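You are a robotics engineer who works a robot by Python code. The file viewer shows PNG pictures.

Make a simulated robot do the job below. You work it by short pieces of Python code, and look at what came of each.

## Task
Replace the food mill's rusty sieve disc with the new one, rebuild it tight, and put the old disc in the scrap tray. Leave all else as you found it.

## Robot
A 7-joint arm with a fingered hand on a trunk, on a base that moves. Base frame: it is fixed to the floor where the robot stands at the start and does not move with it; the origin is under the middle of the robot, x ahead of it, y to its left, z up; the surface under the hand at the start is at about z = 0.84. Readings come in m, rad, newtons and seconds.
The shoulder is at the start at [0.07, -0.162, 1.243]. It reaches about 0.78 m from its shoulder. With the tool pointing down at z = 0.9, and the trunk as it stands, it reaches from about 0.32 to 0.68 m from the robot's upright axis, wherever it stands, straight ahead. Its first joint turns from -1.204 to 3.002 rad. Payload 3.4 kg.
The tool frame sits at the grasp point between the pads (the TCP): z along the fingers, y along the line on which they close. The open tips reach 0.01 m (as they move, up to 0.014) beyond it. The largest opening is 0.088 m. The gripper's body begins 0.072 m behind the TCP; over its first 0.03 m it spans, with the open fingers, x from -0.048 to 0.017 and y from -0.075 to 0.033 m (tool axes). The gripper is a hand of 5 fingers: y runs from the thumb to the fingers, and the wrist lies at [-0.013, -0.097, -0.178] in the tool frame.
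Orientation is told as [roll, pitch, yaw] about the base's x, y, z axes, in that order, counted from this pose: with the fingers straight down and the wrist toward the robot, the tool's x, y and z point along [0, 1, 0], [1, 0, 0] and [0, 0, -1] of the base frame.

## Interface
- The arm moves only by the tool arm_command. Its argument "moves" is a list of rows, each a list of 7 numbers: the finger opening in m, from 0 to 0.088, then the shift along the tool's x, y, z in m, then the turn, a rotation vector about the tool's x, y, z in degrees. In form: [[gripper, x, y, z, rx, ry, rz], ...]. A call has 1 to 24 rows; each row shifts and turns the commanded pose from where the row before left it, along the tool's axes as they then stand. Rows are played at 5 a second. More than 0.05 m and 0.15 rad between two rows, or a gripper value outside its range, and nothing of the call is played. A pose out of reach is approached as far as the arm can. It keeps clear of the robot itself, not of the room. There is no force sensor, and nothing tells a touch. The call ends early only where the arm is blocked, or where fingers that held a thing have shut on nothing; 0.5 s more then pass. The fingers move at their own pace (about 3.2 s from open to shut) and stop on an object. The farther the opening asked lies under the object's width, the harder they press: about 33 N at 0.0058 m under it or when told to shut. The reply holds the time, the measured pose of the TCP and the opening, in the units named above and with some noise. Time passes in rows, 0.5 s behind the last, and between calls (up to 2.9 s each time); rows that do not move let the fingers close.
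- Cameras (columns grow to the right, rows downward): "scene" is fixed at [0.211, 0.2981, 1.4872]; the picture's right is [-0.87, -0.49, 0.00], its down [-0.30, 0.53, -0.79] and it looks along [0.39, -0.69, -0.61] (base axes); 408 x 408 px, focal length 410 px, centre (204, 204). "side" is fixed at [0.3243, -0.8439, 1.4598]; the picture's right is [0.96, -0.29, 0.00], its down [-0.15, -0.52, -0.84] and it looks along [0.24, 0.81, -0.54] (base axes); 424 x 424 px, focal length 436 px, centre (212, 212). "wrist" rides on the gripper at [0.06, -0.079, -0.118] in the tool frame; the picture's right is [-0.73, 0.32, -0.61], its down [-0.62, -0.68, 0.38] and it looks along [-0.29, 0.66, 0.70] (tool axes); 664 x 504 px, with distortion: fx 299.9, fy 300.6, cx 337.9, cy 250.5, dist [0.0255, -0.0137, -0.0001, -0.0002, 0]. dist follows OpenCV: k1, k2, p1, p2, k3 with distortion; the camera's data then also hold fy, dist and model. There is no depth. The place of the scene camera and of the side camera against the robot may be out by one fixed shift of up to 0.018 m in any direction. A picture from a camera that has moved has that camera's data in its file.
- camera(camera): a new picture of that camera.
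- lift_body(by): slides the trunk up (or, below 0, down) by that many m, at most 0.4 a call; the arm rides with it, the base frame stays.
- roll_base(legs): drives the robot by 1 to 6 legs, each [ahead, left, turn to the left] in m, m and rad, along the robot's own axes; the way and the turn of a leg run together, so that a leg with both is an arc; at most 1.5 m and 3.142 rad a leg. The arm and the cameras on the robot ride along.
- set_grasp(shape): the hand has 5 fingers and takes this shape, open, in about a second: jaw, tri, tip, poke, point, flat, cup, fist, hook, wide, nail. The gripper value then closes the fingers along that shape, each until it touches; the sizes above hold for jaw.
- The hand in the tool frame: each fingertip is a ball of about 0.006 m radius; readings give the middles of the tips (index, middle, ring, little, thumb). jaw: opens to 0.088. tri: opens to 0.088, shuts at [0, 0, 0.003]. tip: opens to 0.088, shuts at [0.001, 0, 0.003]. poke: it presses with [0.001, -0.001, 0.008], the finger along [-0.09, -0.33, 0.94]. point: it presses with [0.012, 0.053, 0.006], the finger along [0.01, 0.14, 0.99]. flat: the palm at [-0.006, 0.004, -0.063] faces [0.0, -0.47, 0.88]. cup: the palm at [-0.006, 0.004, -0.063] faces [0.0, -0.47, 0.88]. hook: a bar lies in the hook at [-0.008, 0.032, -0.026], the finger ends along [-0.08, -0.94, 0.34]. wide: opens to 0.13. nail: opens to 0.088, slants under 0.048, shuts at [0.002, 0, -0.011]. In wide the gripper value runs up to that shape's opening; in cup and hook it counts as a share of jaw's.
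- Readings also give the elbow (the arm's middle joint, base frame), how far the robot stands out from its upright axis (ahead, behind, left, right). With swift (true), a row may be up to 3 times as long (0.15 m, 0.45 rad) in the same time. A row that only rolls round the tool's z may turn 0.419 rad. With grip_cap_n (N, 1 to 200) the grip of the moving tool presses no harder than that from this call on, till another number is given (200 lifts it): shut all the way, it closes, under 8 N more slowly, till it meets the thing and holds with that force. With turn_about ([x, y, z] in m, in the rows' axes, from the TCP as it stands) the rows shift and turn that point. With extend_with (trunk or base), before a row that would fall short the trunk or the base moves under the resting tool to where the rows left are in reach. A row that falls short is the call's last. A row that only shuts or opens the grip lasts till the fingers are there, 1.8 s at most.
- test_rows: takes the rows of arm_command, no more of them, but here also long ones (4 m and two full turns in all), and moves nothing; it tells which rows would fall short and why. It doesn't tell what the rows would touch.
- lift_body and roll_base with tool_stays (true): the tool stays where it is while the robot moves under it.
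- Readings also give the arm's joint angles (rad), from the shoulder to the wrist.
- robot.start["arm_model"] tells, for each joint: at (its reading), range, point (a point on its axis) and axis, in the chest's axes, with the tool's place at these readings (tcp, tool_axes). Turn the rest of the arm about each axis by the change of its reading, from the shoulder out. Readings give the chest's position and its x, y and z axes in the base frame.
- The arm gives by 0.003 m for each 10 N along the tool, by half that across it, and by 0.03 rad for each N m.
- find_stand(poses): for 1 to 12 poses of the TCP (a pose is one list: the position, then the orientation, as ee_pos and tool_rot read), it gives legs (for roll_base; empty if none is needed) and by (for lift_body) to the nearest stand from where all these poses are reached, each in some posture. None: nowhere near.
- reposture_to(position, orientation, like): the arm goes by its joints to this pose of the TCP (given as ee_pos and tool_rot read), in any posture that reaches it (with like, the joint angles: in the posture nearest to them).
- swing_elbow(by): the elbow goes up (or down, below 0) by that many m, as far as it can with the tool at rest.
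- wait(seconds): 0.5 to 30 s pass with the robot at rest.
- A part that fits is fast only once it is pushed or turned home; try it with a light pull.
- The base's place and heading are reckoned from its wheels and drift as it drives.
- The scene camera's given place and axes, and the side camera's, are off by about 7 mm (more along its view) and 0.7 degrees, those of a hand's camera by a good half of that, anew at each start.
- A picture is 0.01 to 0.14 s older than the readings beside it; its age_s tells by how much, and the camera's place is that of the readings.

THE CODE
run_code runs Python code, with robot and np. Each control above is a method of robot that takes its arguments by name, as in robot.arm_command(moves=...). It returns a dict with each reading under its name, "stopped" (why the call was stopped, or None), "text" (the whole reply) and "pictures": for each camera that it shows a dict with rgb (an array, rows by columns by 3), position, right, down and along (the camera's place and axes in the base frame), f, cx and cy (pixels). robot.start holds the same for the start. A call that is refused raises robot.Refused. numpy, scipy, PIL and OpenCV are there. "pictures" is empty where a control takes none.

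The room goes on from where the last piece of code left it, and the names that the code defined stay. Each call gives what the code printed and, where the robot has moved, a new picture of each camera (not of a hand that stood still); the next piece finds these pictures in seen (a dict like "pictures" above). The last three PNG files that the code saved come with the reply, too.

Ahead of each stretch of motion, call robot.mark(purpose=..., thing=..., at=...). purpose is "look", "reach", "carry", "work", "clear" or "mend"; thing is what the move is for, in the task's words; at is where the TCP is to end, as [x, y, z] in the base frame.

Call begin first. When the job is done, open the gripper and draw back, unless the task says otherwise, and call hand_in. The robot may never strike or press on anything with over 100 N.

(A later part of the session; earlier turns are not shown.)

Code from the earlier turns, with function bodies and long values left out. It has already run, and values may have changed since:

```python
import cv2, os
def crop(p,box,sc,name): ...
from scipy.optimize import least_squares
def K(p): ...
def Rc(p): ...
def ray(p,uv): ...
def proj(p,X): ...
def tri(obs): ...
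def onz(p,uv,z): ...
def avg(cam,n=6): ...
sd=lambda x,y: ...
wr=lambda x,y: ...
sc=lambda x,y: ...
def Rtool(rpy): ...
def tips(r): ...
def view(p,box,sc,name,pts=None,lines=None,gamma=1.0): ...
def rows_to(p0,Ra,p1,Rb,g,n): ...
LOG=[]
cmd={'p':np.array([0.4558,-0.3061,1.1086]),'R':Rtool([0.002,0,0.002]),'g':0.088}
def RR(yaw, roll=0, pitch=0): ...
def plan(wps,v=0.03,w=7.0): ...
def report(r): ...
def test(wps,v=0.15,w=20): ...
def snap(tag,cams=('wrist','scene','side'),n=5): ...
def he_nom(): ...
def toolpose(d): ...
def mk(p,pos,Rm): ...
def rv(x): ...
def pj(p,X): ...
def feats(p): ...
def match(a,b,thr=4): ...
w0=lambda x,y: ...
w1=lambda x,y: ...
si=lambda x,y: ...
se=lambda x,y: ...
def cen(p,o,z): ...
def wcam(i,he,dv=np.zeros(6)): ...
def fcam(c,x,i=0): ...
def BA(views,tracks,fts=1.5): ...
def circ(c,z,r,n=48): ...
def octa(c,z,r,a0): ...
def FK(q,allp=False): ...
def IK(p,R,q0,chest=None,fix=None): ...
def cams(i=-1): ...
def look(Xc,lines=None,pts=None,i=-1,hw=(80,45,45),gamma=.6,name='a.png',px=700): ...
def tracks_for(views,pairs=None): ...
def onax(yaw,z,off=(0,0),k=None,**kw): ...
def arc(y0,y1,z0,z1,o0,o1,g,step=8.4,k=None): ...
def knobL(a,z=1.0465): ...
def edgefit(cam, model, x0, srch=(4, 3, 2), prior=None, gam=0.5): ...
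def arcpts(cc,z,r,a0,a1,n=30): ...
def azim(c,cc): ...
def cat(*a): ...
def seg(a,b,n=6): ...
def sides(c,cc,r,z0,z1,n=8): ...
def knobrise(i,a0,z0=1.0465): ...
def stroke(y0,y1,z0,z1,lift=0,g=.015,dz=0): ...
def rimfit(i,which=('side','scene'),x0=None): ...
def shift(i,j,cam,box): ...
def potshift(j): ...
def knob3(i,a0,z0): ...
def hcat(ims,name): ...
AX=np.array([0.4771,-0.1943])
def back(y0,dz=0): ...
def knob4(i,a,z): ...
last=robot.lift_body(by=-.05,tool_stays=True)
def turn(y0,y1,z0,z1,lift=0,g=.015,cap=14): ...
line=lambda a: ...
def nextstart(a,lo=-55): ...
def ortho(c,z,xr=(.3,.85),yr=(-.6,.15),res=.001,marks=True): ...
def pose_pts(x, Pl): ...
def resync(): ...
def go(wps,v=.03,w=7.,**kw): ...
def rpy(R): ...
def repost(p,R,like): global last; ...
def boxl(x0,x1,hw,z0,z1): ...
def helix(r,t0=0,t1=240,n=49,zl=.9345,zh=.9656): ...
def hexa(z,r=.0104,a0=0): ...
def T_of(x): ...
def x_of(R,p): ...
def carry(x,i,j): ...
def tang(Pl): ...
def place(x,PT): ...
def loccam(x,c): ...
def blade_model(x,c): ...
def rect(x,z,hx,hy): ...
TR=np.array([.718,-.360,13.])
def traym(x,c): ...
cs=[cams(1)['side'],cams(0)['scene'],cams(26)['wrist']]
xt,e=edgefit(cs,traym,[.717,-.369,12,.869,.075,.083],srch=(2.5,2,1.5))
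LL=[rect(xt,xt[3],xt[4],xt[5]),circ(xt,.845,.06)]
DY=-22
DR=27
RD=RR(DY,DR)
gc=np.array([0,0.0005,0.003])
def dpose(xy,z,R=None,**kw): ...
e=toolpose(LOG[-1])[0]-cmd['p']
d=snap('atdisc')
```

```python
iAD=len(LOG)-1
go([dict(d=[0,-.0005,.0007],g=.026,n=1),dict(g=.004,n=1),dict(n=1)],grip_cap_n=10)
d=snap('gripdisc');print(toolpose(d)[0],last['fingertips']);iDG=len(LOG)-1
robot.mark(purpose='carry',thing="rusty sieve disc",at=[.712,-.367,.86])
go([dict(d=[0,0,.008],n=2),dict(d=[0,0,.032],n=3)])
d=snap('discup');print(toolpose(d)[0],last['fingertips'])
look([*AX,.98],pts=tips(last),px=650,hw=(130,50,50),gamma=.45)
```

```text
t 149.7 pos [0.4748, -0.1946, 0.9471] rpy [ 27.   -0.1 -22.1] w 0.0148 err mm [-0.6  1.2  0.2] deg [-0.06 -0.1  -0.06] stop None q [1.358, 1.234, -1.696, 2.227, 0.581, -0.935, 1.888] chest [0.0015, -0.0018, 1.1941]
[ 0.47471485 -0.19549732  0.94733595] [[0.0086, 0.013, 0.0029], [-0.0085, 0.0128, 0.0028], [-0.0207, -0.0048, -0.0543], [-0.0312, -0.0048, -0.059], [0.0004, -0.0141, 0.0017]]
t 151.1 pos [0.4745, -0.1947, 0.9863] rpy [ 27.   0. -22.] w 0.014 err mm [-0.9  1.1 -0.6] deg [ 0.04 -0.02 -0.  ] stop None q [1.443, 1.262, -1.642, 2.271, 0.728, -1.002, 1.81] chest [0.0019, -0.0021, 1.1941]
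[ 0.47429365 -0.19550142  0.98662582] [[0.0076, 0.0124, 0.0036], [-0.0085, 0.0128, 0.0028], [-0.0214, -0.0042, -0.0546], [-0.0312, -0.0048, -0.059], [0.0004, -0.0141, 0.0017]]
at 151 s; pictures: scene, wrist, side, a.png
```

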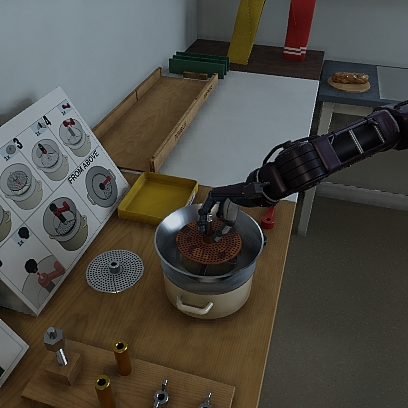

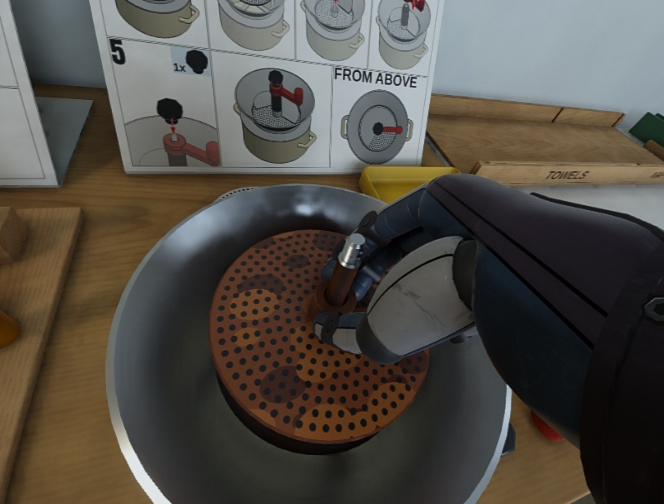

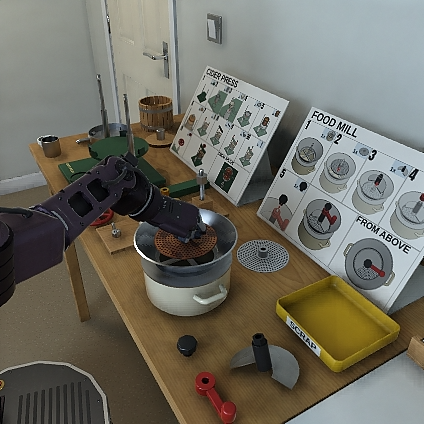

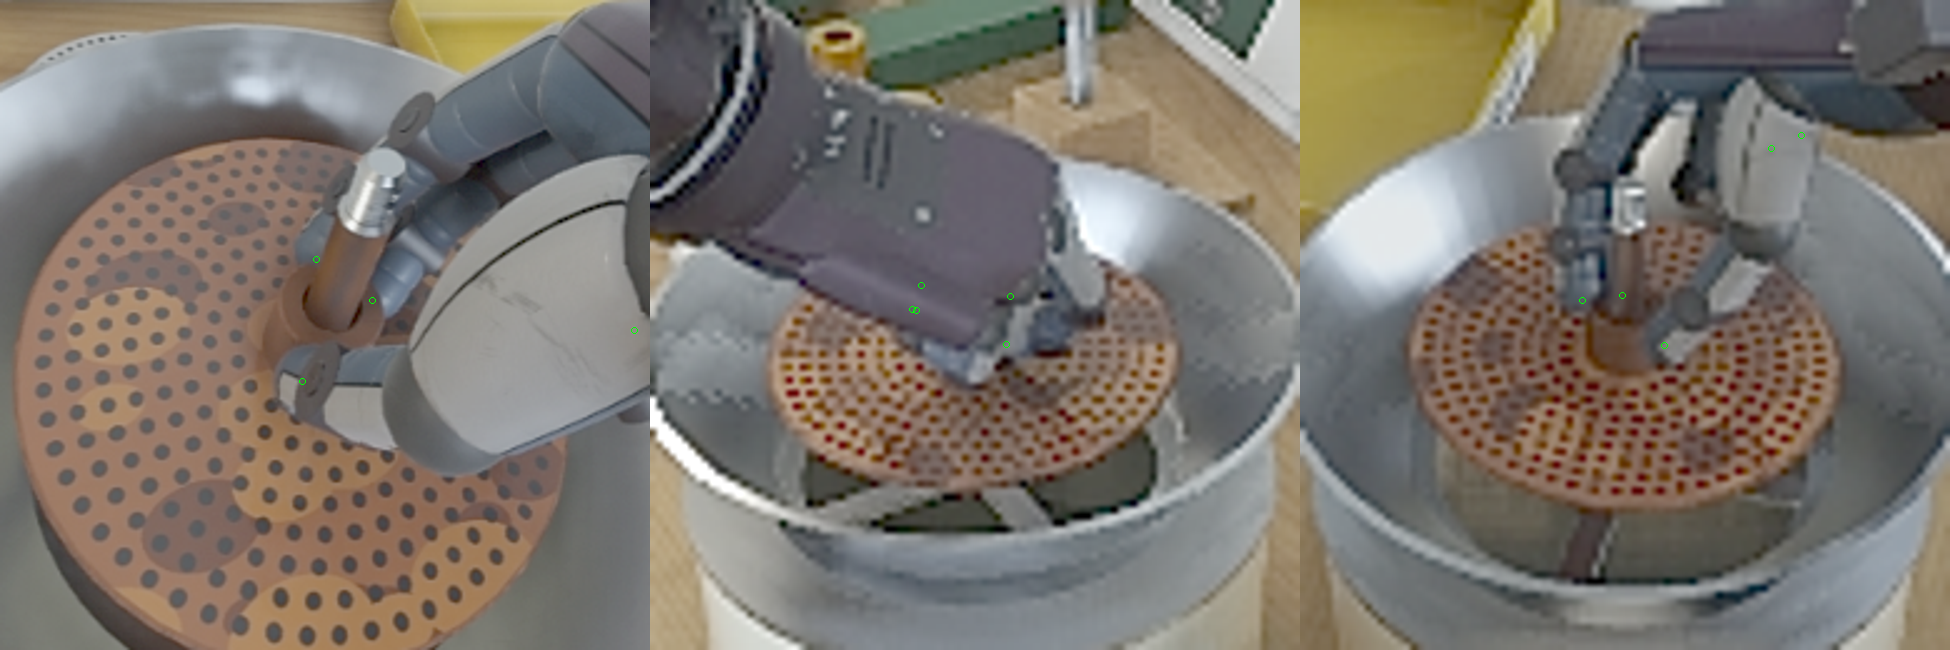

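```python
TC=np.array([.711,-.366]);RT=RR(-46,DR)
go([dict(d=[.0007,.0003,.05],n=4),dict(d=[0,0,.03],n=2),dpose([.52,-.225],1.07,RR(-26,DR),n=2),dpose([.61,-.295],1.045,RR(-37,DR),n=3),dpose([.68,-.345],.985,RT,n=3),dpose(TC,.93,RT,n=2),dpose(TC,.897,RT,n=2)])
d=snap('overtray');print(toolpose(d)[0],last['fingertips'],last['elbow'])
DSC=[circ([0,0],0,.06),circ([0,0],.018,.0105),circ([0,0],.018,.006),circ([0,0],0,.0105)]
def disc_model(x,c):
    lc=loccam(x,c);az=azim(lc,[0,0])
    if 'dist' in c: return place(x,cat(arcpts([0,0],0,.06,az-175,az-85,40),arcpts([0,0],-.002,.06,az-65,az+55,40)))
    return place(x,arcpts([0,0],-.001,.06,0,355,60))
xd0=carry(np.r_[AX,.9325,0,0,0],iDG,-1);xd,e=edgefit(cams()['wrist'],disc_model,xd0,srch=(8,5,3,2),prior=np.array([.003,.003,.003,.1,.1,.01]));print(xd0,xd,e,np.degrees(xd[3:5]))
look([*TC,.88],px=650,hw=(170,70,50),gamma=.55,lines=[pose_pts(xd,O) for O in DSC]+[rect(xt,xt[3],xt[4],xt[5])])
```

```text
t 155.9 pos [0.709, -0.3669, 0.9001] rpy [ 26.9   0.3 -46. ] w 0.0146 err mm [-0.7 -0.3  0.4] deg [ 0.2   0.29 -0.01] stop None q [1.293, 0.653, -1.529, 0.639, 1.227, -0.579, 1.145] chest [0.0015, -0.0022, 1.1926]
[ 0.7094307  -0.36659148  0.90081428] [[0.0065, 0.0122, 0.0047], [-0.0085, 0.0128, 0.0028], [-0.0214, -0.0042, -0.0546], [-0.0312, -0.0048, -0.059], [0.0004, -0.0141, 0.0017]] [0.3222, -0.3281, 1.1224]
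[  0.7120077   -0.36639469   0.88596341   0.00462407   0.00597745
 -23.90375069] [  0.71176688  -0.36509421   0.88577323   0.0639519   -0.02517481
 -23.90375069] 0.17 [ 3.66417394 -1.44241058]
at 156 s; pictures: scene, wrist, side, a.png
```

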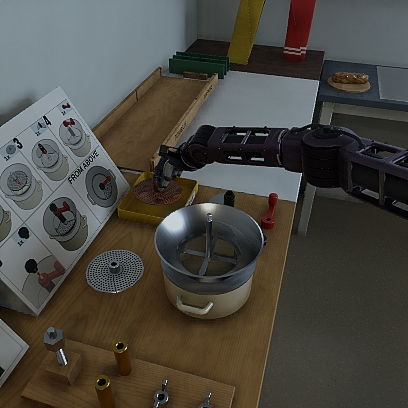

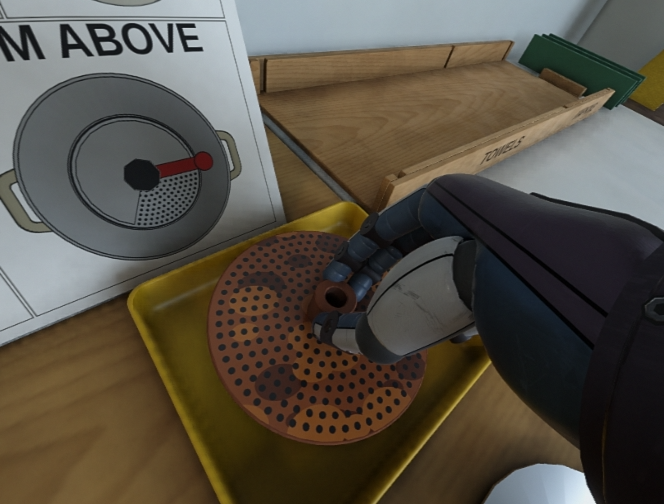

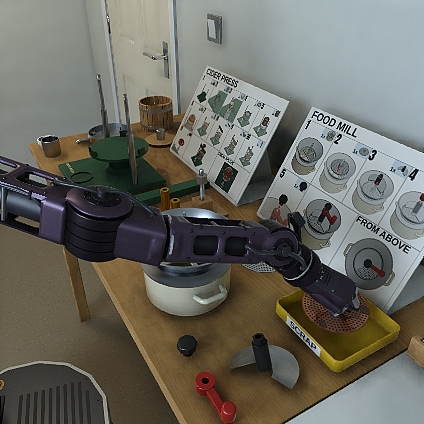

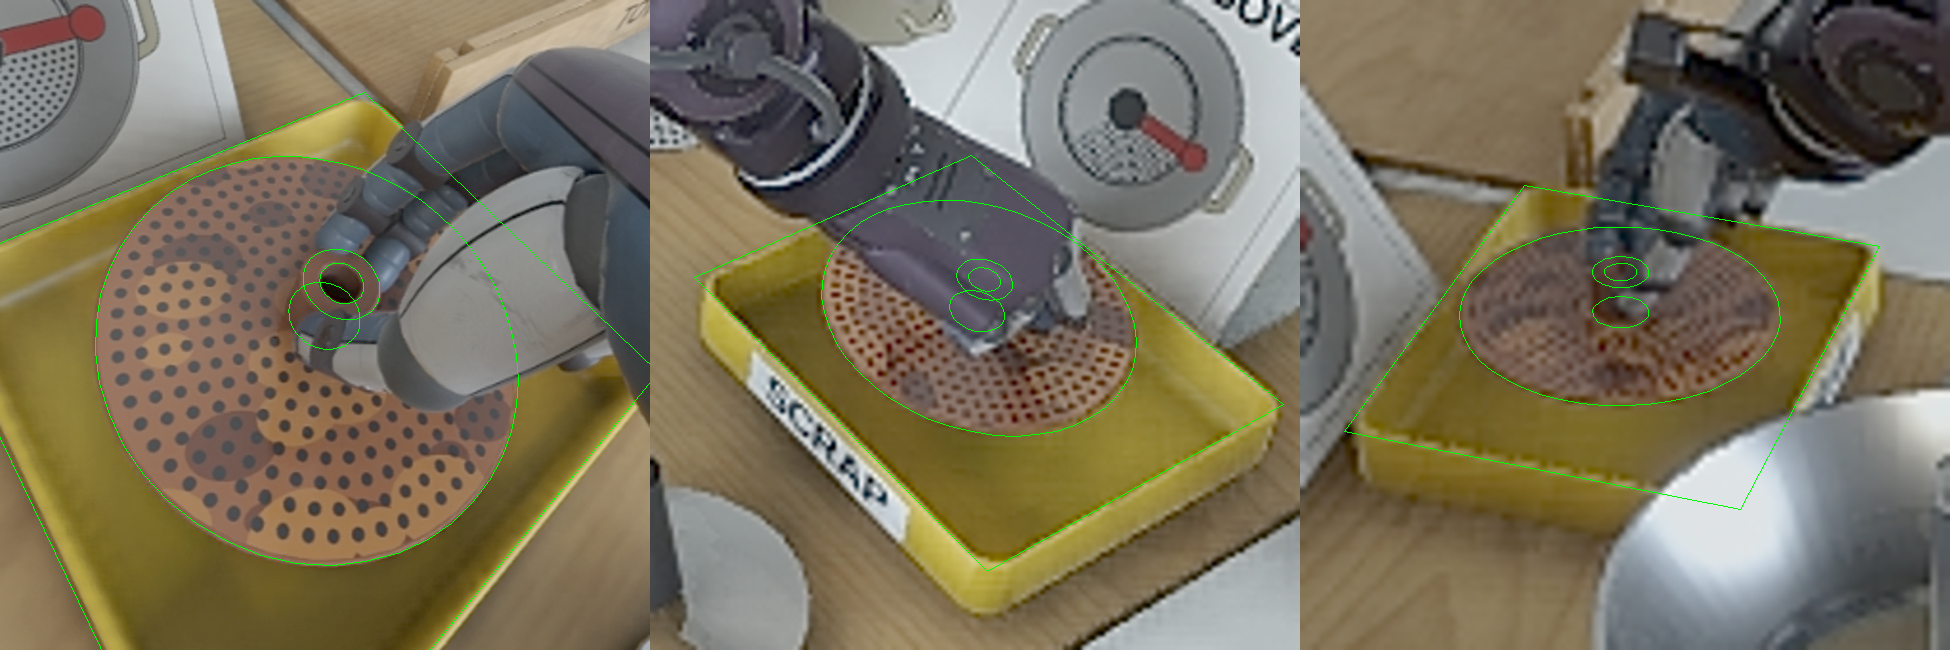

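```python
Rl=rv([-xd[3]*.85,-xd[4]*.85,0])@cmd['R']
go([dict(d=[.001,-.001,-.03],R=Rl,n=2),dict(d=[0,0,-.0095],n=3)])
d=snap('intray');print(toolpose(d)[0],last['fingertips'],last['elbow'])
xd2,e=edgefit(cams()['wrist'],disc_model,carry(xd,-2,-1),srch=(5,3,2),prior=np.array([.003,.003,.003,.1,.1,.01]));print(xd2,e,np.degrees(xd2[3:5]))
look([*TC,.86],px=650,hw=(170,70,50),gamma=.55)
```

```text
t 157.2 pos [0.7113, -0.3673, 0.8619] rpy [ 24.2  -1.5 -45.7] w 0.0146 err mm [0.6 0.3 1.7] deg [ 0.08 -0.23  0.25] stop None q [1.222, 0.501, -1.478, 0.354, 1.297, -0.497, 0.946] chest [0.0011, -0.0017, 1.1927]
[ 0.71099541 -0.36720262  0.86142122] [[0.0065, 0.0122, 0.0047], [-0.0085, 0.0128, 0.0028], [-0.0214, -0.0042, -0.0546], [-0.0312, -0.0048, -0.059], [0.0004, -0.0141, 0.0017]] [0.3378, -0.2841, 1.0997]
[  0.71405668  -0.36686514   0.84736633  -0.01504891   0.03963495
 -23.70977861] 0.2 [-0.86223891  2.27091533]
at 157 s; pictures: scene, wrist, side, a.png
```

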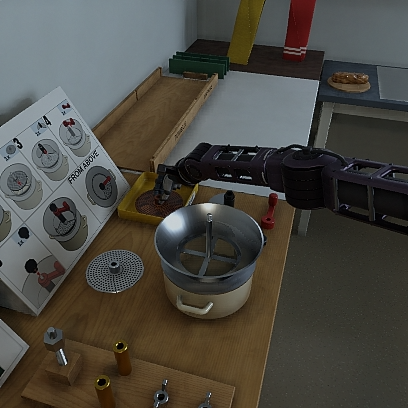

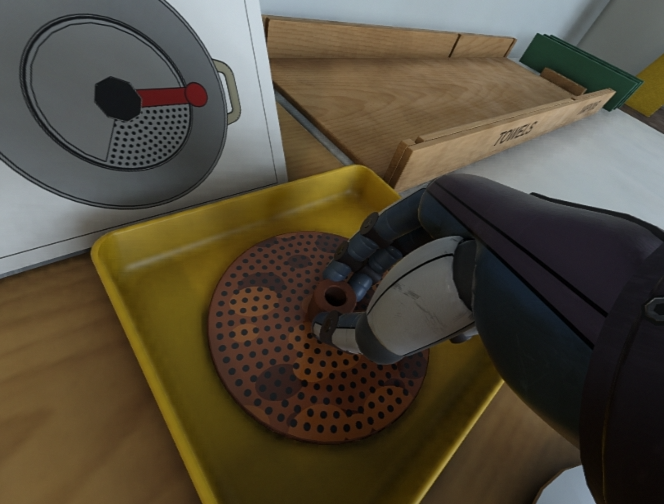

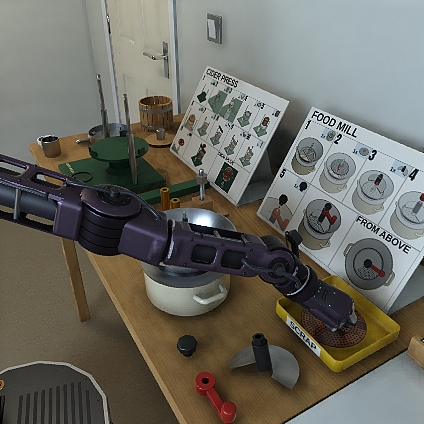

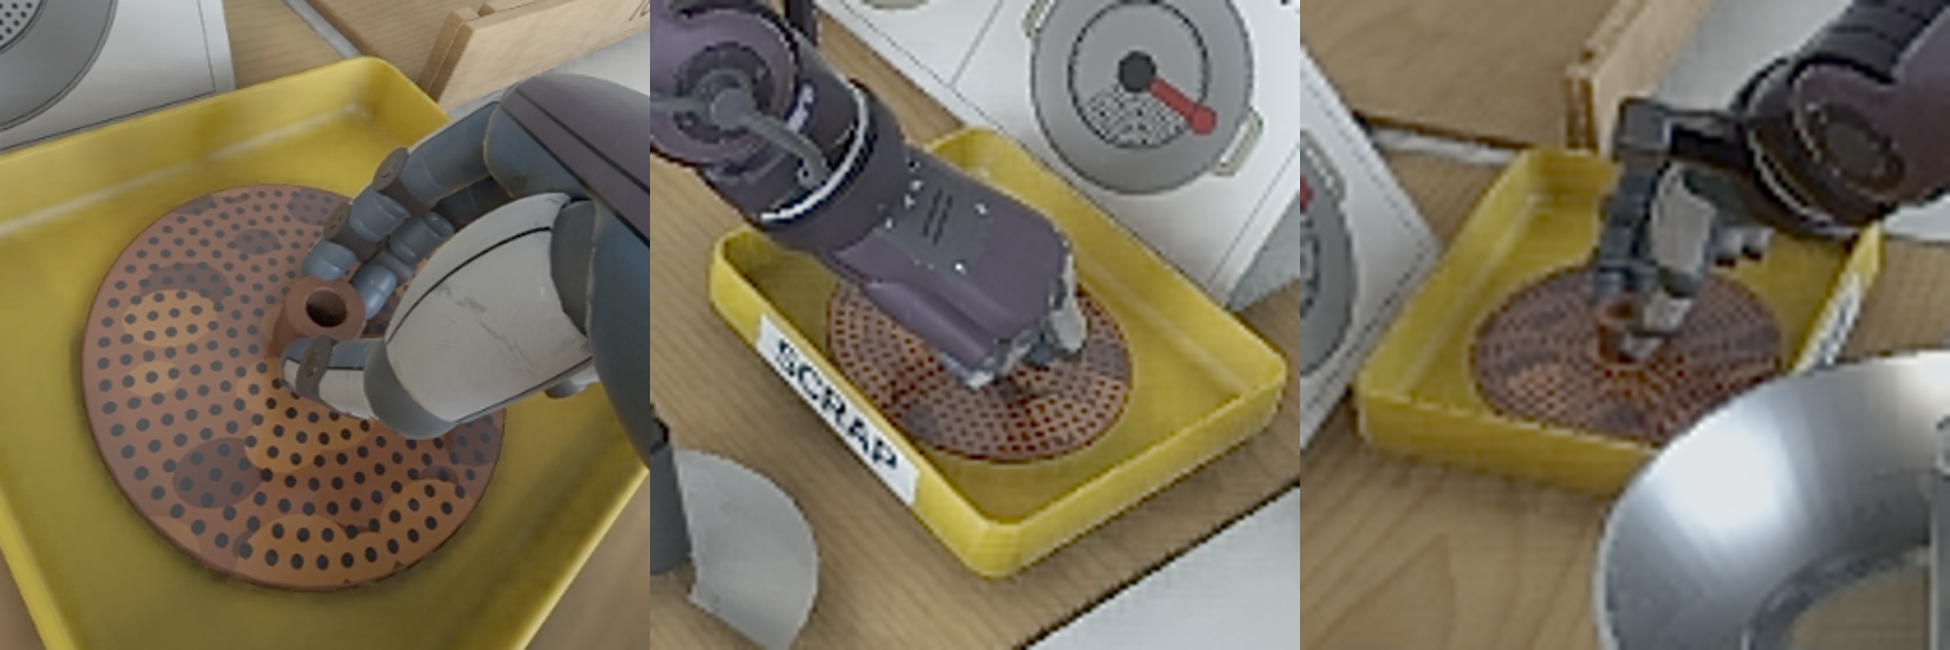

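```python
robot.mark(purpose='clear',thing="rusty sieve disc",at=[.705,-.36,.92])
go([dict(g=.024,n=1),dict(g=.036,n=1)])
d=snap('trayleft');iT=len(LOG)-1
OBS={'rim':circ(AX,.98,.098,72),'post':np.c_[np.tile(AX,(10,1)),np.linspace(.95,1.033,10)],'bolt':np.array([[.6,.065,.96],[.6,.065,.93]]),'blade':np.array([[.541,-.408,.917]])}
def segd(P_,a,b):
    t=np.clip((P_-a)@(b-a)/((b-a)@(b-a)),0,1);return np.linalg.norm(P_-a-t[:,None]*(b-a),axis=1).min()
def clear(q,chest=None):
    ch=np.array(last['chest position'] if chest is None else chest)+[0,-.003,-.001];p,R,J=FK(q,1);J=J+ch;p=p+ch
    S=[(J[3],J[4],.05),(J[4],J[5],.038),(J[5],p+R@[-.013,-.05,-.115],.036)]
    return {k:round(min(segd(P_,a,b)-r for a,b,r in S),3) for k,P_ in OBS.items()},J[3].round(3)
def sim(wps,v=.03,w=7,dz=0,show=True):
    rows=plan(wps,v,w)[0];p,R=cmd['p'].copy(),cmd['R'].copy();q=np.array(last['joint angles']);ch=np.array(last['chest position'])+[0,0,dz];out=[]
    for r in rows:
        p=p+R@r[1:4];R=R@rv(np.radians(r[4:]));q,e=IK(p,R,q,ch);out.append((p.round(3),q.round(2),round(e,2),*clear(q,ch)))
        if show: print(*out[-1])
    return out
print(clear(last['joint angles']))
ND=np.array([0.6664,-0.1365])
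def path(yw): 
    Rn=RR(yw,DR);return [dict(d=[-.005,.003,.05],n=2),dpose([.685,-.31],.985,RR(-52,DR),n=3),dpose([.672,-.2],1.005,RR(yw+12,DR),n=4),dpose(ND,.96,Rn,n=2),dpose(ND,.855,Rn,n=4)]
for yw in(-70,-80,-90):
    o=sim(path(yw),show=False);print(yw,o[-1],{k:min(a[3][k] for a in o) for k in OBS});test(path(yw))
```

```text
t 159.2 pos [0.7118, -0.3675, 0.8614] rpy [ 23.9  -1.4 -45.8] w 0.036 err mm [1.1 0.1 1.2] deg [0.01 0.01 0.18] stop None q [1.22, 0.501, -1.478, 0.354, 1.297, -0.497, 0.946] chest [0.0015, -0.0019, 1.1926]
({'rim': np.float64(0.042), 'post': np.float64(0.103), 'bolt': np.float64(0.385), 'blade': np.float64(0.068)}, array([ 0.339, -0.288,  1.097]))
-70 (array([ 0.665, -0.136,  0.858]), array([ 1.35,  0.31, -1.88,  1.11,  0.71, -1.24,  2.54]), np.float64(0.0), {'rim': np.float64(0.001), 'post': np.float64(0.007), 'bolt': np.float64(0.122), 'blade': np.float64(0.239)}, array([ 0.364, -0.234,  1.119])) {'rim': np.float64(0.001), 'post': np.float64(0.007), 'bolt': np.float64(0.122), 'blade': np.float64(0.082)}
every row is in reach
-80 (array([ 0.665, -0.136,  0.858]), array([ 1.43,  0.19, -2.08,  0.98,  0.93, -1.25,  2.69]), np.float64(0.0), {'rim': np.float64(0.018), 'post': np.float64(0.028), 'bolt': np.float64(0.101), 'blade': np.float64(0.268)}, array([ 0.374, -0.197,  1.136])) {'rim': np.float64(0.017), 'post': np.float64(0.028), 'bolt': np.float64(0.101), 'blade': np.float64(0.082)}
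every row is in reach
-90 (array([ 0.665, -0.136,  0.858]), array([ 1.45,  0.05, -2.24,  0.79,  1.18, -1.26,  2.75]), np.float64(0.0), {'rim': np.float64(0.034), 'post': np.float64(0.048), 'bolt': np.float64(0.081), 'blade': np.float64(0.294)}, array([ 0.377, -0.158,  1.138])) {'rim': np.float64(0.031), 'post': np.float64(0.048), 'bolt': np.float64(0.081), 'blade': np.float64(0.082)}
every row is in reach
at 159 s; pictures: scene, wrist, side
```

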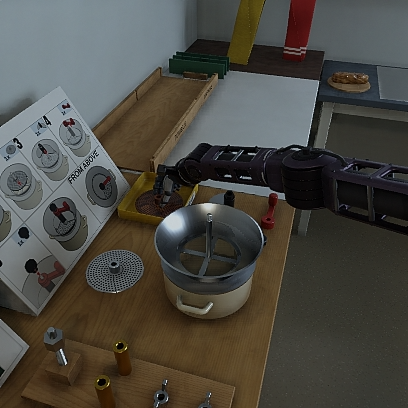

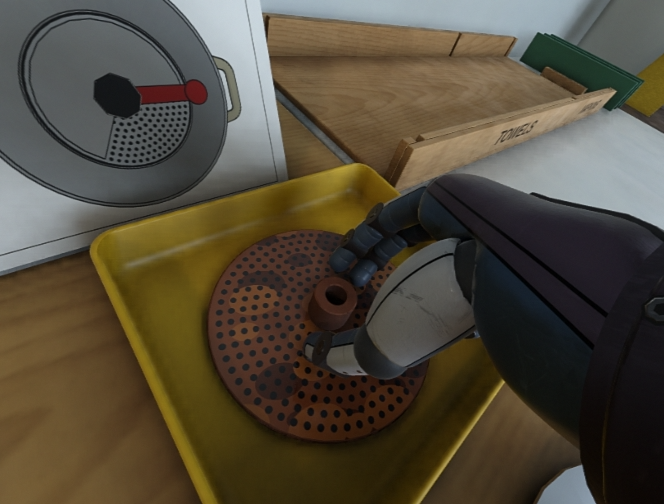

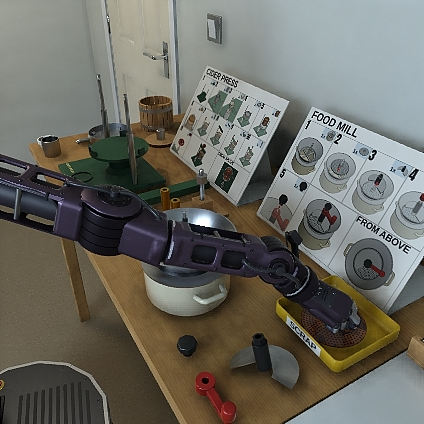

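```python
RN=RR(-90,DR)
robot.mark(purpose='reach',thing="new sieve disc",at=[float(a) for a in dpose(ND,.855,RN)['p']])
go(path(-90)[:3]+[dpose(ND,.96,RN,n=2),dpose(ND,.925,RN,n=1)])
d=snap('overnew');print(clear(last['joint angles']),last['elbow'])
sim([dpose(ND,.855,RN,n=3)])
c=cams();xn,e=edgefit(c['wrist'],lambda x,c:cat(arcpts(x,.8438,.06,azim(c,ND)-175,azim(c,ND)-85,40),arcpts(x,.8418,.06,azim(c,ND)-65,azim(c,ND)+35,40)),ND);print(xn,e)
look([*ND,.86],px=650,hw=(150,70,70),gamma=.55,lines=[pose_pts(np.r_[ND,.8438,0,0,0],O) for O in DSC])
```

```text
t 162.1 pos [0.6653, -0.1364, 0.9266] rpy [ 27.2   0.2 -90. ] w 0.0361 err mm [ 0.3 -0.4 -1.1] deg [ 0.23 -0.22 -0.01] stop None q [1.609, 0.133, -2.194, 0.995, 1.194, -1.363, 2.761] chest [0.0009, -0.0018, 1.1955]
({'rim': np.float64(0.041), 'post': np.float64(0.088), 'bolt': np.float64(0.122), 'blade': np.float64(0.306)}, array([ 0.38 , -0.182,  1.19 ])) [0.3798, -0.1792, 1.1909]
[ 0.665 -0.136  0.904] [ 1.56  0.1  -2.2   0.92  1.18 -1.33  2.75] 0.0 {'rim': np.float64(0.034), 'post': np.float64(0.074), 'bolt': np.float64(0.107), 'blade': np.float64(0.302)} [ 0.38  -0.174  1.174]
[ 0.665 -0.136  0.881] [ 1.5   0.08 -2.21  0.86  1.17 -1.3   2.75] 0.0 {'rim': np.float64(0.031), 'post': np.float64(0.059), 'bolt': np.float64(0.093), 'blade': np.float64(0.297)} [ 0.378 -0.166  1.156]
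[ 0.665 -0.136  0.858] [ 1.44  0.05 -2.22  0.77  1.16 -1.26  2.74] 0.0 {'rim': np.float64(0.034), 'post': np.float64(0.047), 'bolt': np.float64(0.081), 'blade': np.float64(0.294)} [ 0.375 -0.157  1.137]
[ 0.66585943 -0.13556333] 0.4
at 162 s; pictures: scene, wrist, side, a.png
```

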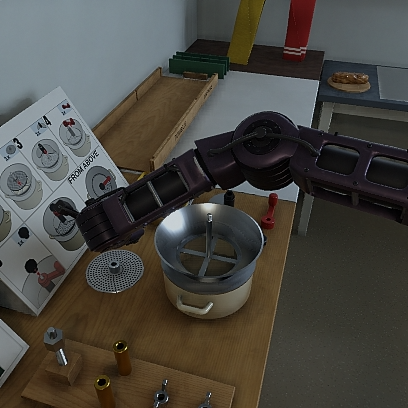

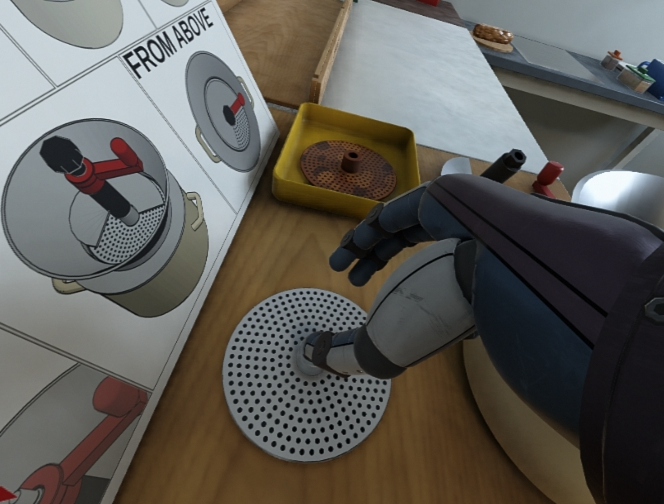

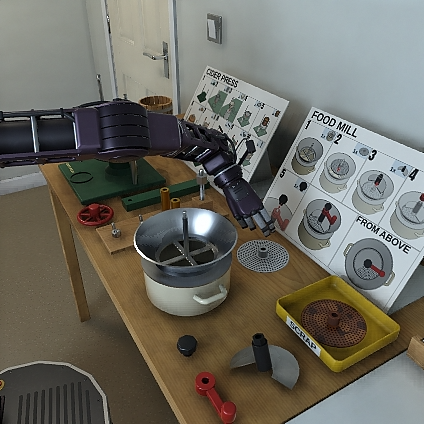

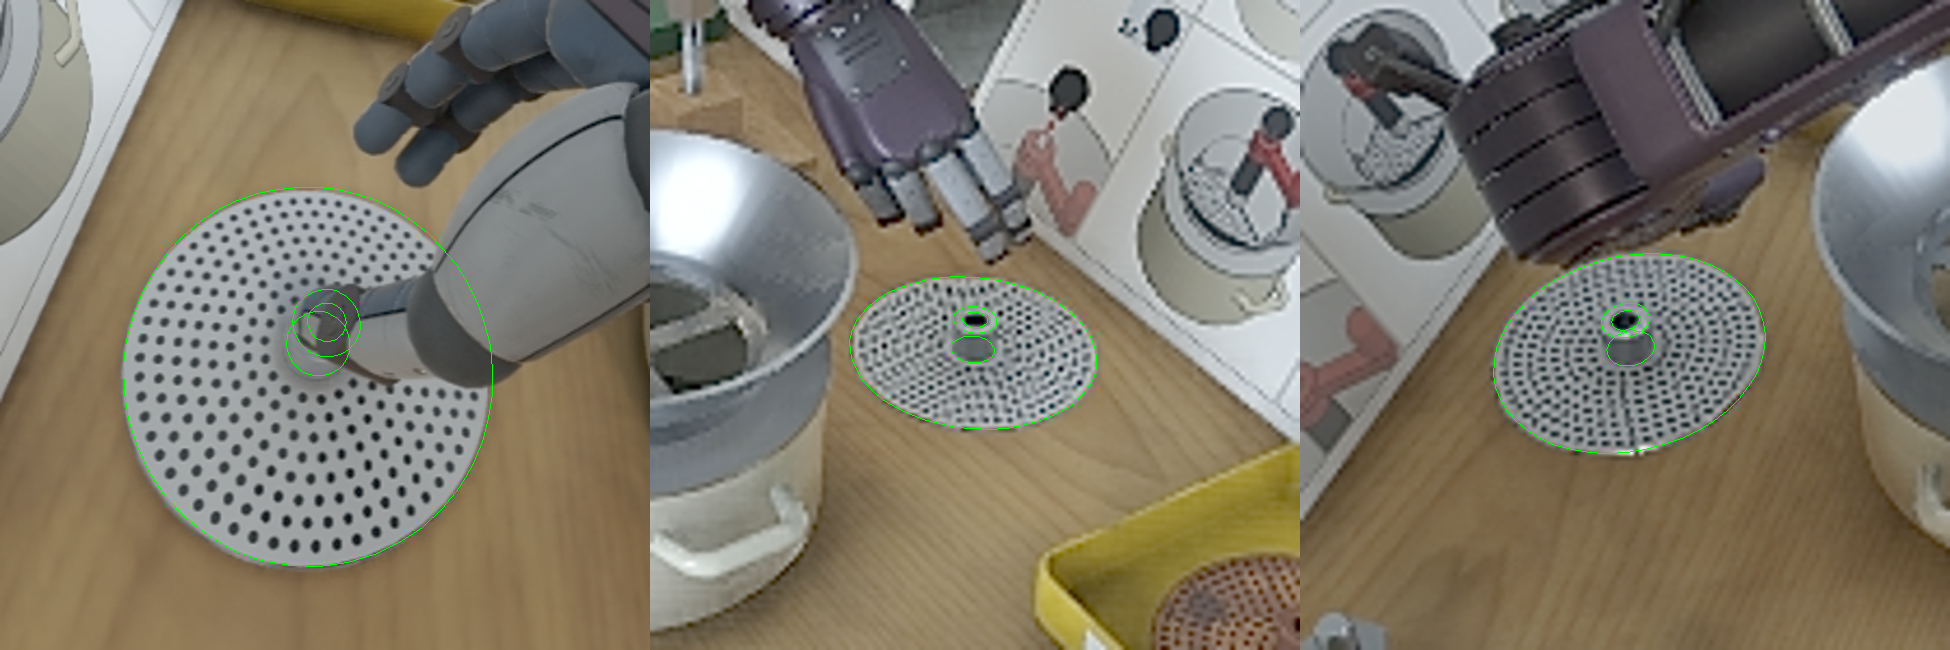

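```python
ND=np.array([.6662,-.136]);RN=RR(-90,29.5)
go([dpose(ND,.885,RN,n=2),dpose(ND,.866,RN,n=1,g=.033),dpose(ND,.856,RN,n=2)])
d=snap('atnew');print(clear(last['joint angles']),toolpose(d)[0],tips(last).round(4))
c=cams();xn,e=edgefit(c['wrist'],disc_model,np.r_[ND,.8438,0,0,0],prior=np.array([.003,.003,.001,.003,.003,.01]));print(xn,e, 'grip centre',c['wrist']['tp']+c['wrist']['tR']@gc)
look([*ND,.86],px=650,hw=(70,50,70),gamma=.55,pts=tips(last),lines=[pose_pts(xn,O) for O in DSC])
```

```text
t 163.5 pos [0.6647, -0.1339, 0.8588] rpy [ 29.6   0.1 -90. ] w 0.0339 err mm [-0.   1.6  0.2] deg [ 0.11 -0.06 -0.01] stop None q [1.44, 0.075, -2.206, 0.841, 1.089, -1.271, 2.824] chest [0.0015, -0.0014, 1.1962]
({'rim': np.float64(0.031), 'post': np.float64(0.045), 'bolt': np.float64(0.081), 'blade': np.float64(0.292)}, array([ 0.376, -0.164,  1.139])) [ 0.66515564 -0.13358768  0.85869072] [[ 0.6725 -0.1561  0.8593]
 [ 0.6595 -0.1557  0.8531]
 [ 0.6241 -0.1278  0.888 ]
 [ 0.6123 -0.1268  0.8888]
 [ 0.6655 -0.1114  0.8576]]
[ 0.66718544 -0.13686101  0.84292446  0.01284731  0.03228138 -0.        ] 0.09 grip centre [ 0.66664025 -0.13408303  0.85608293]
at 163 s; pictures: scene, wrist, side, a.png
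```

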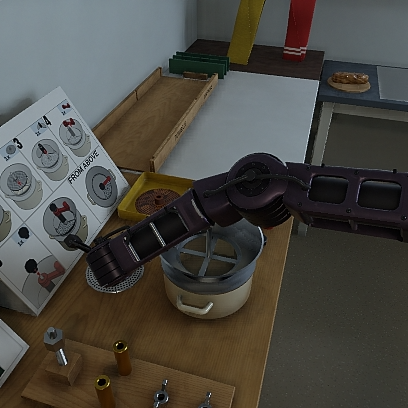

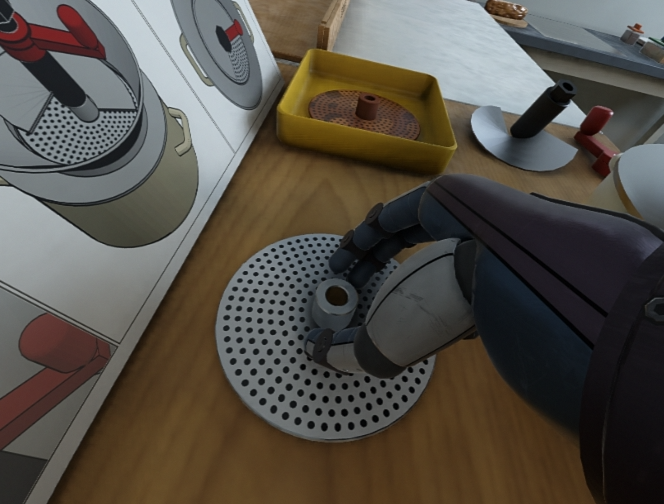

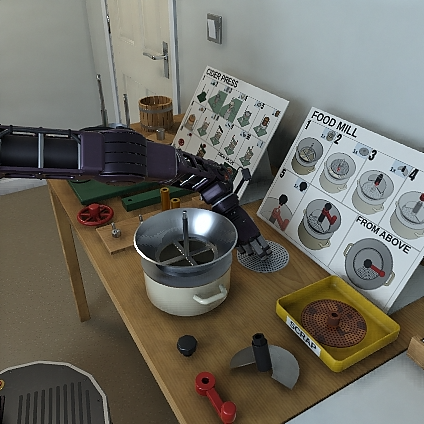

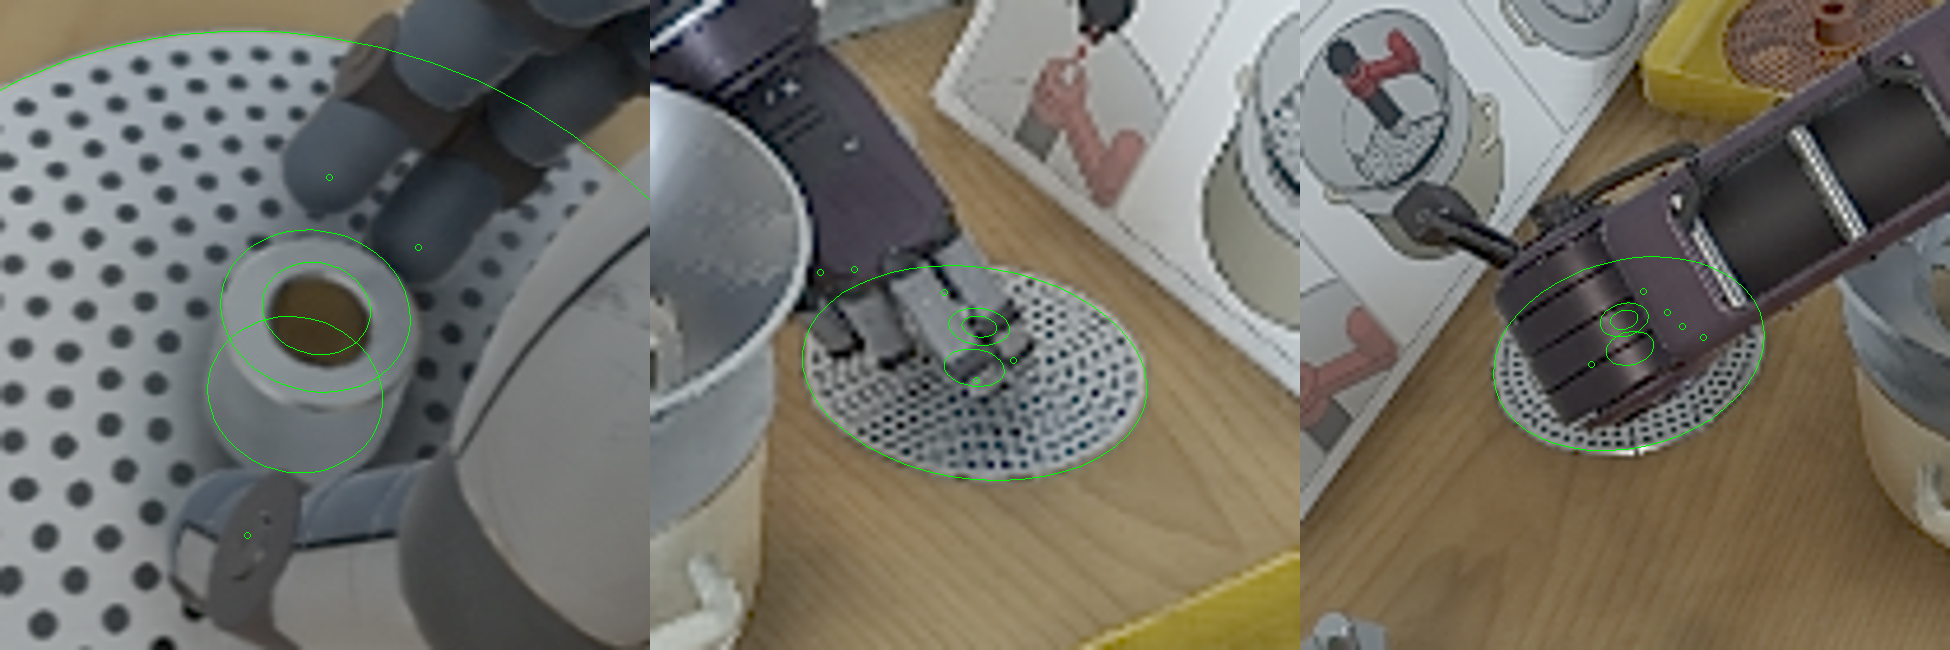

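```python
iN=len(LOG)-1;cN=cams()['wrist']
def blobs(c):
    g=cv2.cvtColor(c['rgb'],cv2.COLOR_RGB2GRAY).astype(np.float32)
    bg=cv2.morphologyEx(g,cv2.MORPH_CLOSE,cv2.getStructuringElement(cv2.MORPH_ELLIPSE,(11,11)));dk=1-g/np.maximum(bg,1)
    n,lab,st,ce=cv2.connectedComponentsWithStats((dk>.35).astype(np.uint8));out=[]
    for j in range(1,n):
        x,y,w,h,a=st[j]
        if 4<=a<=60 and max(w,h)<=10 and a>.55*w*h and bg[y+h//2,x+w//2]>35:
            sl=np.s_[max(y-1,0):y+h+1,max(x-1,0):x+w+1];ww=np.clip(dk[sl]-.12,0,1);yy,xx=np.mgrid[:g.shape[0],:g.shape[1]]
            out.append([(ww*xx[sl]).sum()/ww.sum()+.5,(ww*yy[sl]).sum()/ww.sum()+.5])
    return np.array(out)
def onzf(p,uv,z): o,v=ray(p,uv);return o+v*(z-o[2])/v[2]
B=blobs(cN);Q=np.array([onzf(cN,b,.8438) for b in B]);rr=np.hypot(*(Q[:,:2]-ND).T);m=(rr>.014)&(rr<.058);Q=Q[m];print(len(Q))
from scipy.cluster.vq import kmeans2
cc=ND.copy()
for it in range(4):
    rr=np.hypot(*(Q[:,:2]-cc).T);o_=np.argsort(rr);lab=np.zeros(len(rr),int);lab[o_]=np.r_[0,np.cumsum(np.diff(rr[o_])>.0012)]
    def f(x):
        r=np.hypot(*(Q[:,:2]-x).T);return np.concatenate([r[lab==l]-np.median(r[lab==l]) for l in set(lab)])
    o=least_squares(f,cc,loss='cauchy',f_scale=.0002);cc=o.x
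print(cc,np.abs(o.fun).mean(),[(int((lab==l).sum()),round(float(np.median(rr[lab==l])),4)) for l in sorted(set(lab))])
HOL=np.c_[Q[:,:2]-cc,np.zeros(len(Q))]
az=azim(cN,cc)
print('far edge r',edgefit(cN,lambda x,c:arcpts(cc,.8438,x[0],az-175,az-85,40),[.06]))
print('hole',edgefit(cN,lambda x,c:arcpts(cc,x[0],x[1],0,355,40),[.8618,.0056],srch=(2,1.5,1)))
print('hubtop',edgefit(cN,lambda x,c:arcpts(cc,x[0],x[1],az+90,az+270,40),[.8618,.0105],srch=(2,1.5,1)))
go([dict(d=[-.0003,-.0016,-.0007],g=.026,n=1),dict(g=.004,n=1),dict(n=1)],grip_cap_n=10)
d=snap('gripnew');print(toolpose(d)[0],last['fingertips']);iNG=len(LOG)-1
from scipy.spatial import cKDTree
def discfit(c,x0,gates=(3,2,1.5,1)):
    B=blobs(c);t=cKDTree(B);x=np.array(x0,float)
    for g in gates:
        dd,j=t.query(pj(c,pose_pts(x,HOL)));m=dd<g
        o=least_squares(lambda y:(pj(c,pose_pts(y,HOL[m]))-B[j[m]]).ravel(),x,x_scale='jac',loss='cauchy',f_scale=.3);x=o.x
    print('disc',x[:3].round(4),'tilt',np.degrees(x[3:5]).round(2),'spin',x[5].round(1),'n',m.sum(),'rms',np.sqrt(np.mean(o.fun**2)).round(2));return x
xn=discfit(cams()['wrist'],np.r_[cc,.8438,0,0,0])
look([*ND,.85],px=800,hw=(120,0,0),gamma=.55,pts=pose_pts(xn,HOL),lines=[pose_pts(xn,O) for O in DSC])
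```

```text
185
[ 0.66662658 -0.13554677] 5.9736854566510036e-05 [(6, 0.0168), (11, 0.0221), (15, 0.0276), (18, 0.0329), (25, 0.0383), (30, 0.0437), (37, 0.0491), (43, 0.0545)]
far edge r (array([0.05912633]), 0.11)
hole (array([0.86078425, 0.00561114]), 0.13)
hubtop (array([0.86111191, 0.01091032]), 0.13)
t 165.5 pos [0.6644, -0.1336, 0.8589] rpy [ 29.6   0.1 -90. ] w 0.0178 err mm [-0.   3.5  1. ] deg [ 0.11 -0.06 -0.01] stop None q [1.44, 0.08, -2.206, 0.85, 1.086, -1.272, 2.829] chest [0.0014, -0.0014, 1.1962]
[ 0.664794   -0.1341635   0.85923241] [[0.0083, 0.0125, 0.0042], [-0.0069, 0.0126, 0.0021], [-0.0206, -0.0058, -0.052], [-0.0303, -0.0066, -0.0566], [0.0001, -0.0152, 0.0024]]
disc [ 0.6672 -0.1339  0.8448] tilt [0.   0.04] spin 0.2 n 173 rms 0.1
at 166 s; pictures: scene, wrist, side, a.png
```

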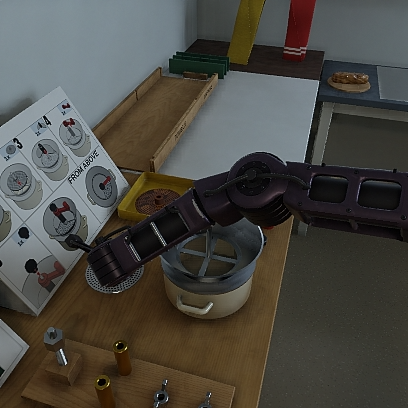

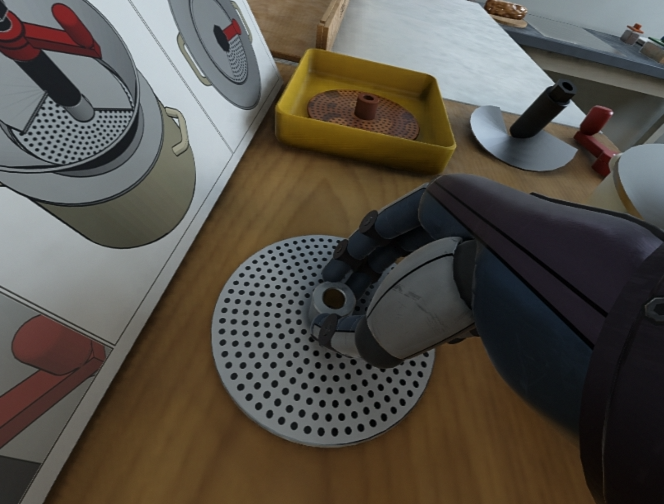

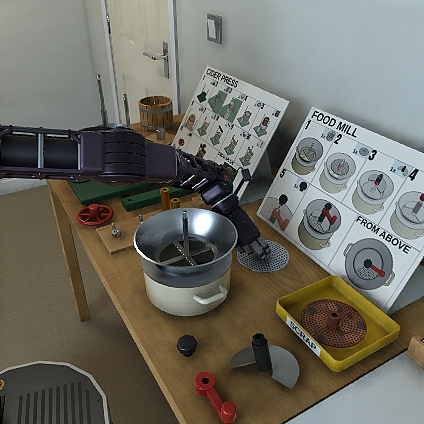

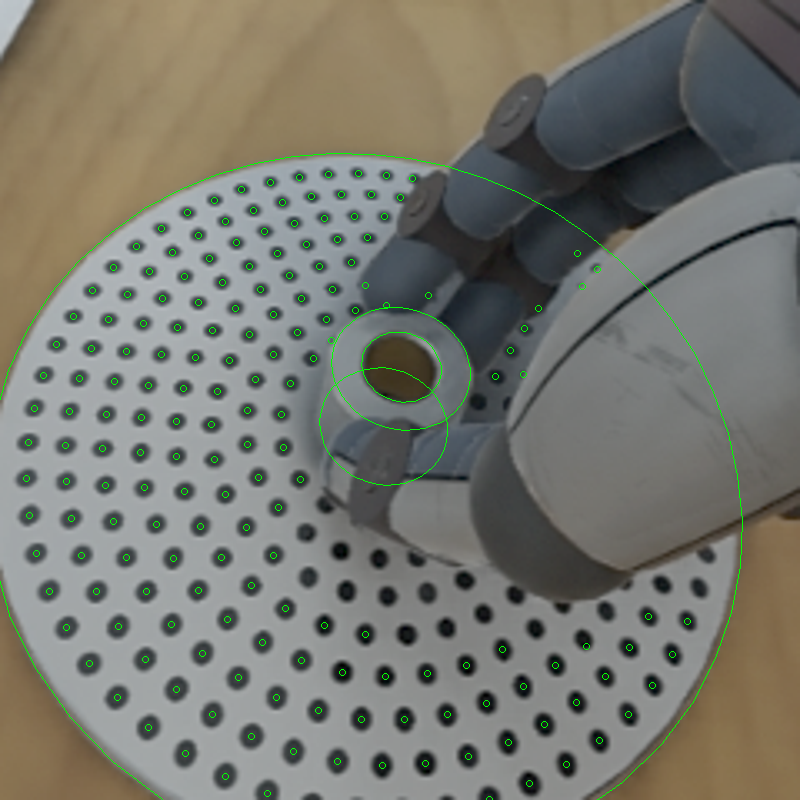

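```python
robot.mark(purpose='carry',thing="new sieve disc",at=[*AX,.947])
RI=RR(-25,28)
W_=[dict(d=[0.001,0,.015],n=2),dict(d=[.003,0,.12],n=4),dpose([.65,-.14],1.04,RR(-82,29),n=2),dpose([.57,-.165],1.078,RR(-55,28.5),n=4),dpose([.49,-.19],1.07,RR(-30,28),n=4),dpose(AX,1.056,RI,n=2)]
o=sim(W_,show=False);print(o[-1],{k:min(a[3][k] for a in o) for k in OBS})
go(W_)
d=snap('newoverpost');print(toolpose(d)[0],last['fingertips'])
c=cams();x0=carry(xn,iNG,-1)
x1,e=edgefit(c['wrist'],disc_model,x0,srch=(8,5,3,2),prior=np.array([.003,.003,.003,.1,.1,.01]));print(x0,x1)
xn1=discfit(c['wrist'],x0)
look([*AX,1.04],px=650,hw=(130,50,50),gamma=.55,lines=[pose_pts(xn1,O) for O in DSC]+[circ(AX,1.0305,.004)])
```

```text
(array([ 0.476, -0.195,  1.059]), array([ 2.31,  1.16, -2.38,  2.3 ,  0.93, -0.91,  1.98]), np.float64(0.0), {'rim': np.float64(0.139), 'post': np.float64(0.112), 'bolt': np.float64(0.371), 'blade': np.float64(0.29)}, array([ 0.19 , -0.439,  1.276])) {'rim': np.float64(0.029), 'post': np.float64(0.047), 'bolt': np.float64(0.085), 'blade': np.float64(0.29)}
t 169.7 pos [0.4736, -0.1945, 1.0595] rpy [ 28.2  -0.1 -25. ] w 0.0158 err mm [-2.5  0.9  0.9] deg [ 0.12 -0.18  0.02] stop None q [2.124, 1.218, -2.14, 2.309, 0.948, -1.0, 1.908] chest [0.0012, -0.0034, 1.193]
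[ 0.47352393 -0.19367097  1.05965394] [[0.0069, 0.0127, 0.004], [-0.0074, 0.0124, 0.0023], [-0.0209, -0.0041, -0.0553], [-0.0311, -0.0043, -0.0606], [-0.0007, -0.0147, 0.0021]]
[ 0.4741302  -0.19171764  1.04520386 -0.02342024  0.00831928 65.18539535] [ 0.47464817 -0.19067299  1.0447608   0.05693267  0.00967664 65.18539535]
disc [ 0.4746 -0.1905  1.0447] tilt [ 3.87 -0.32] spin 68.4 n 174 rms 0.1
at 170 s; pictures: scene, wrist, side, a.png
```

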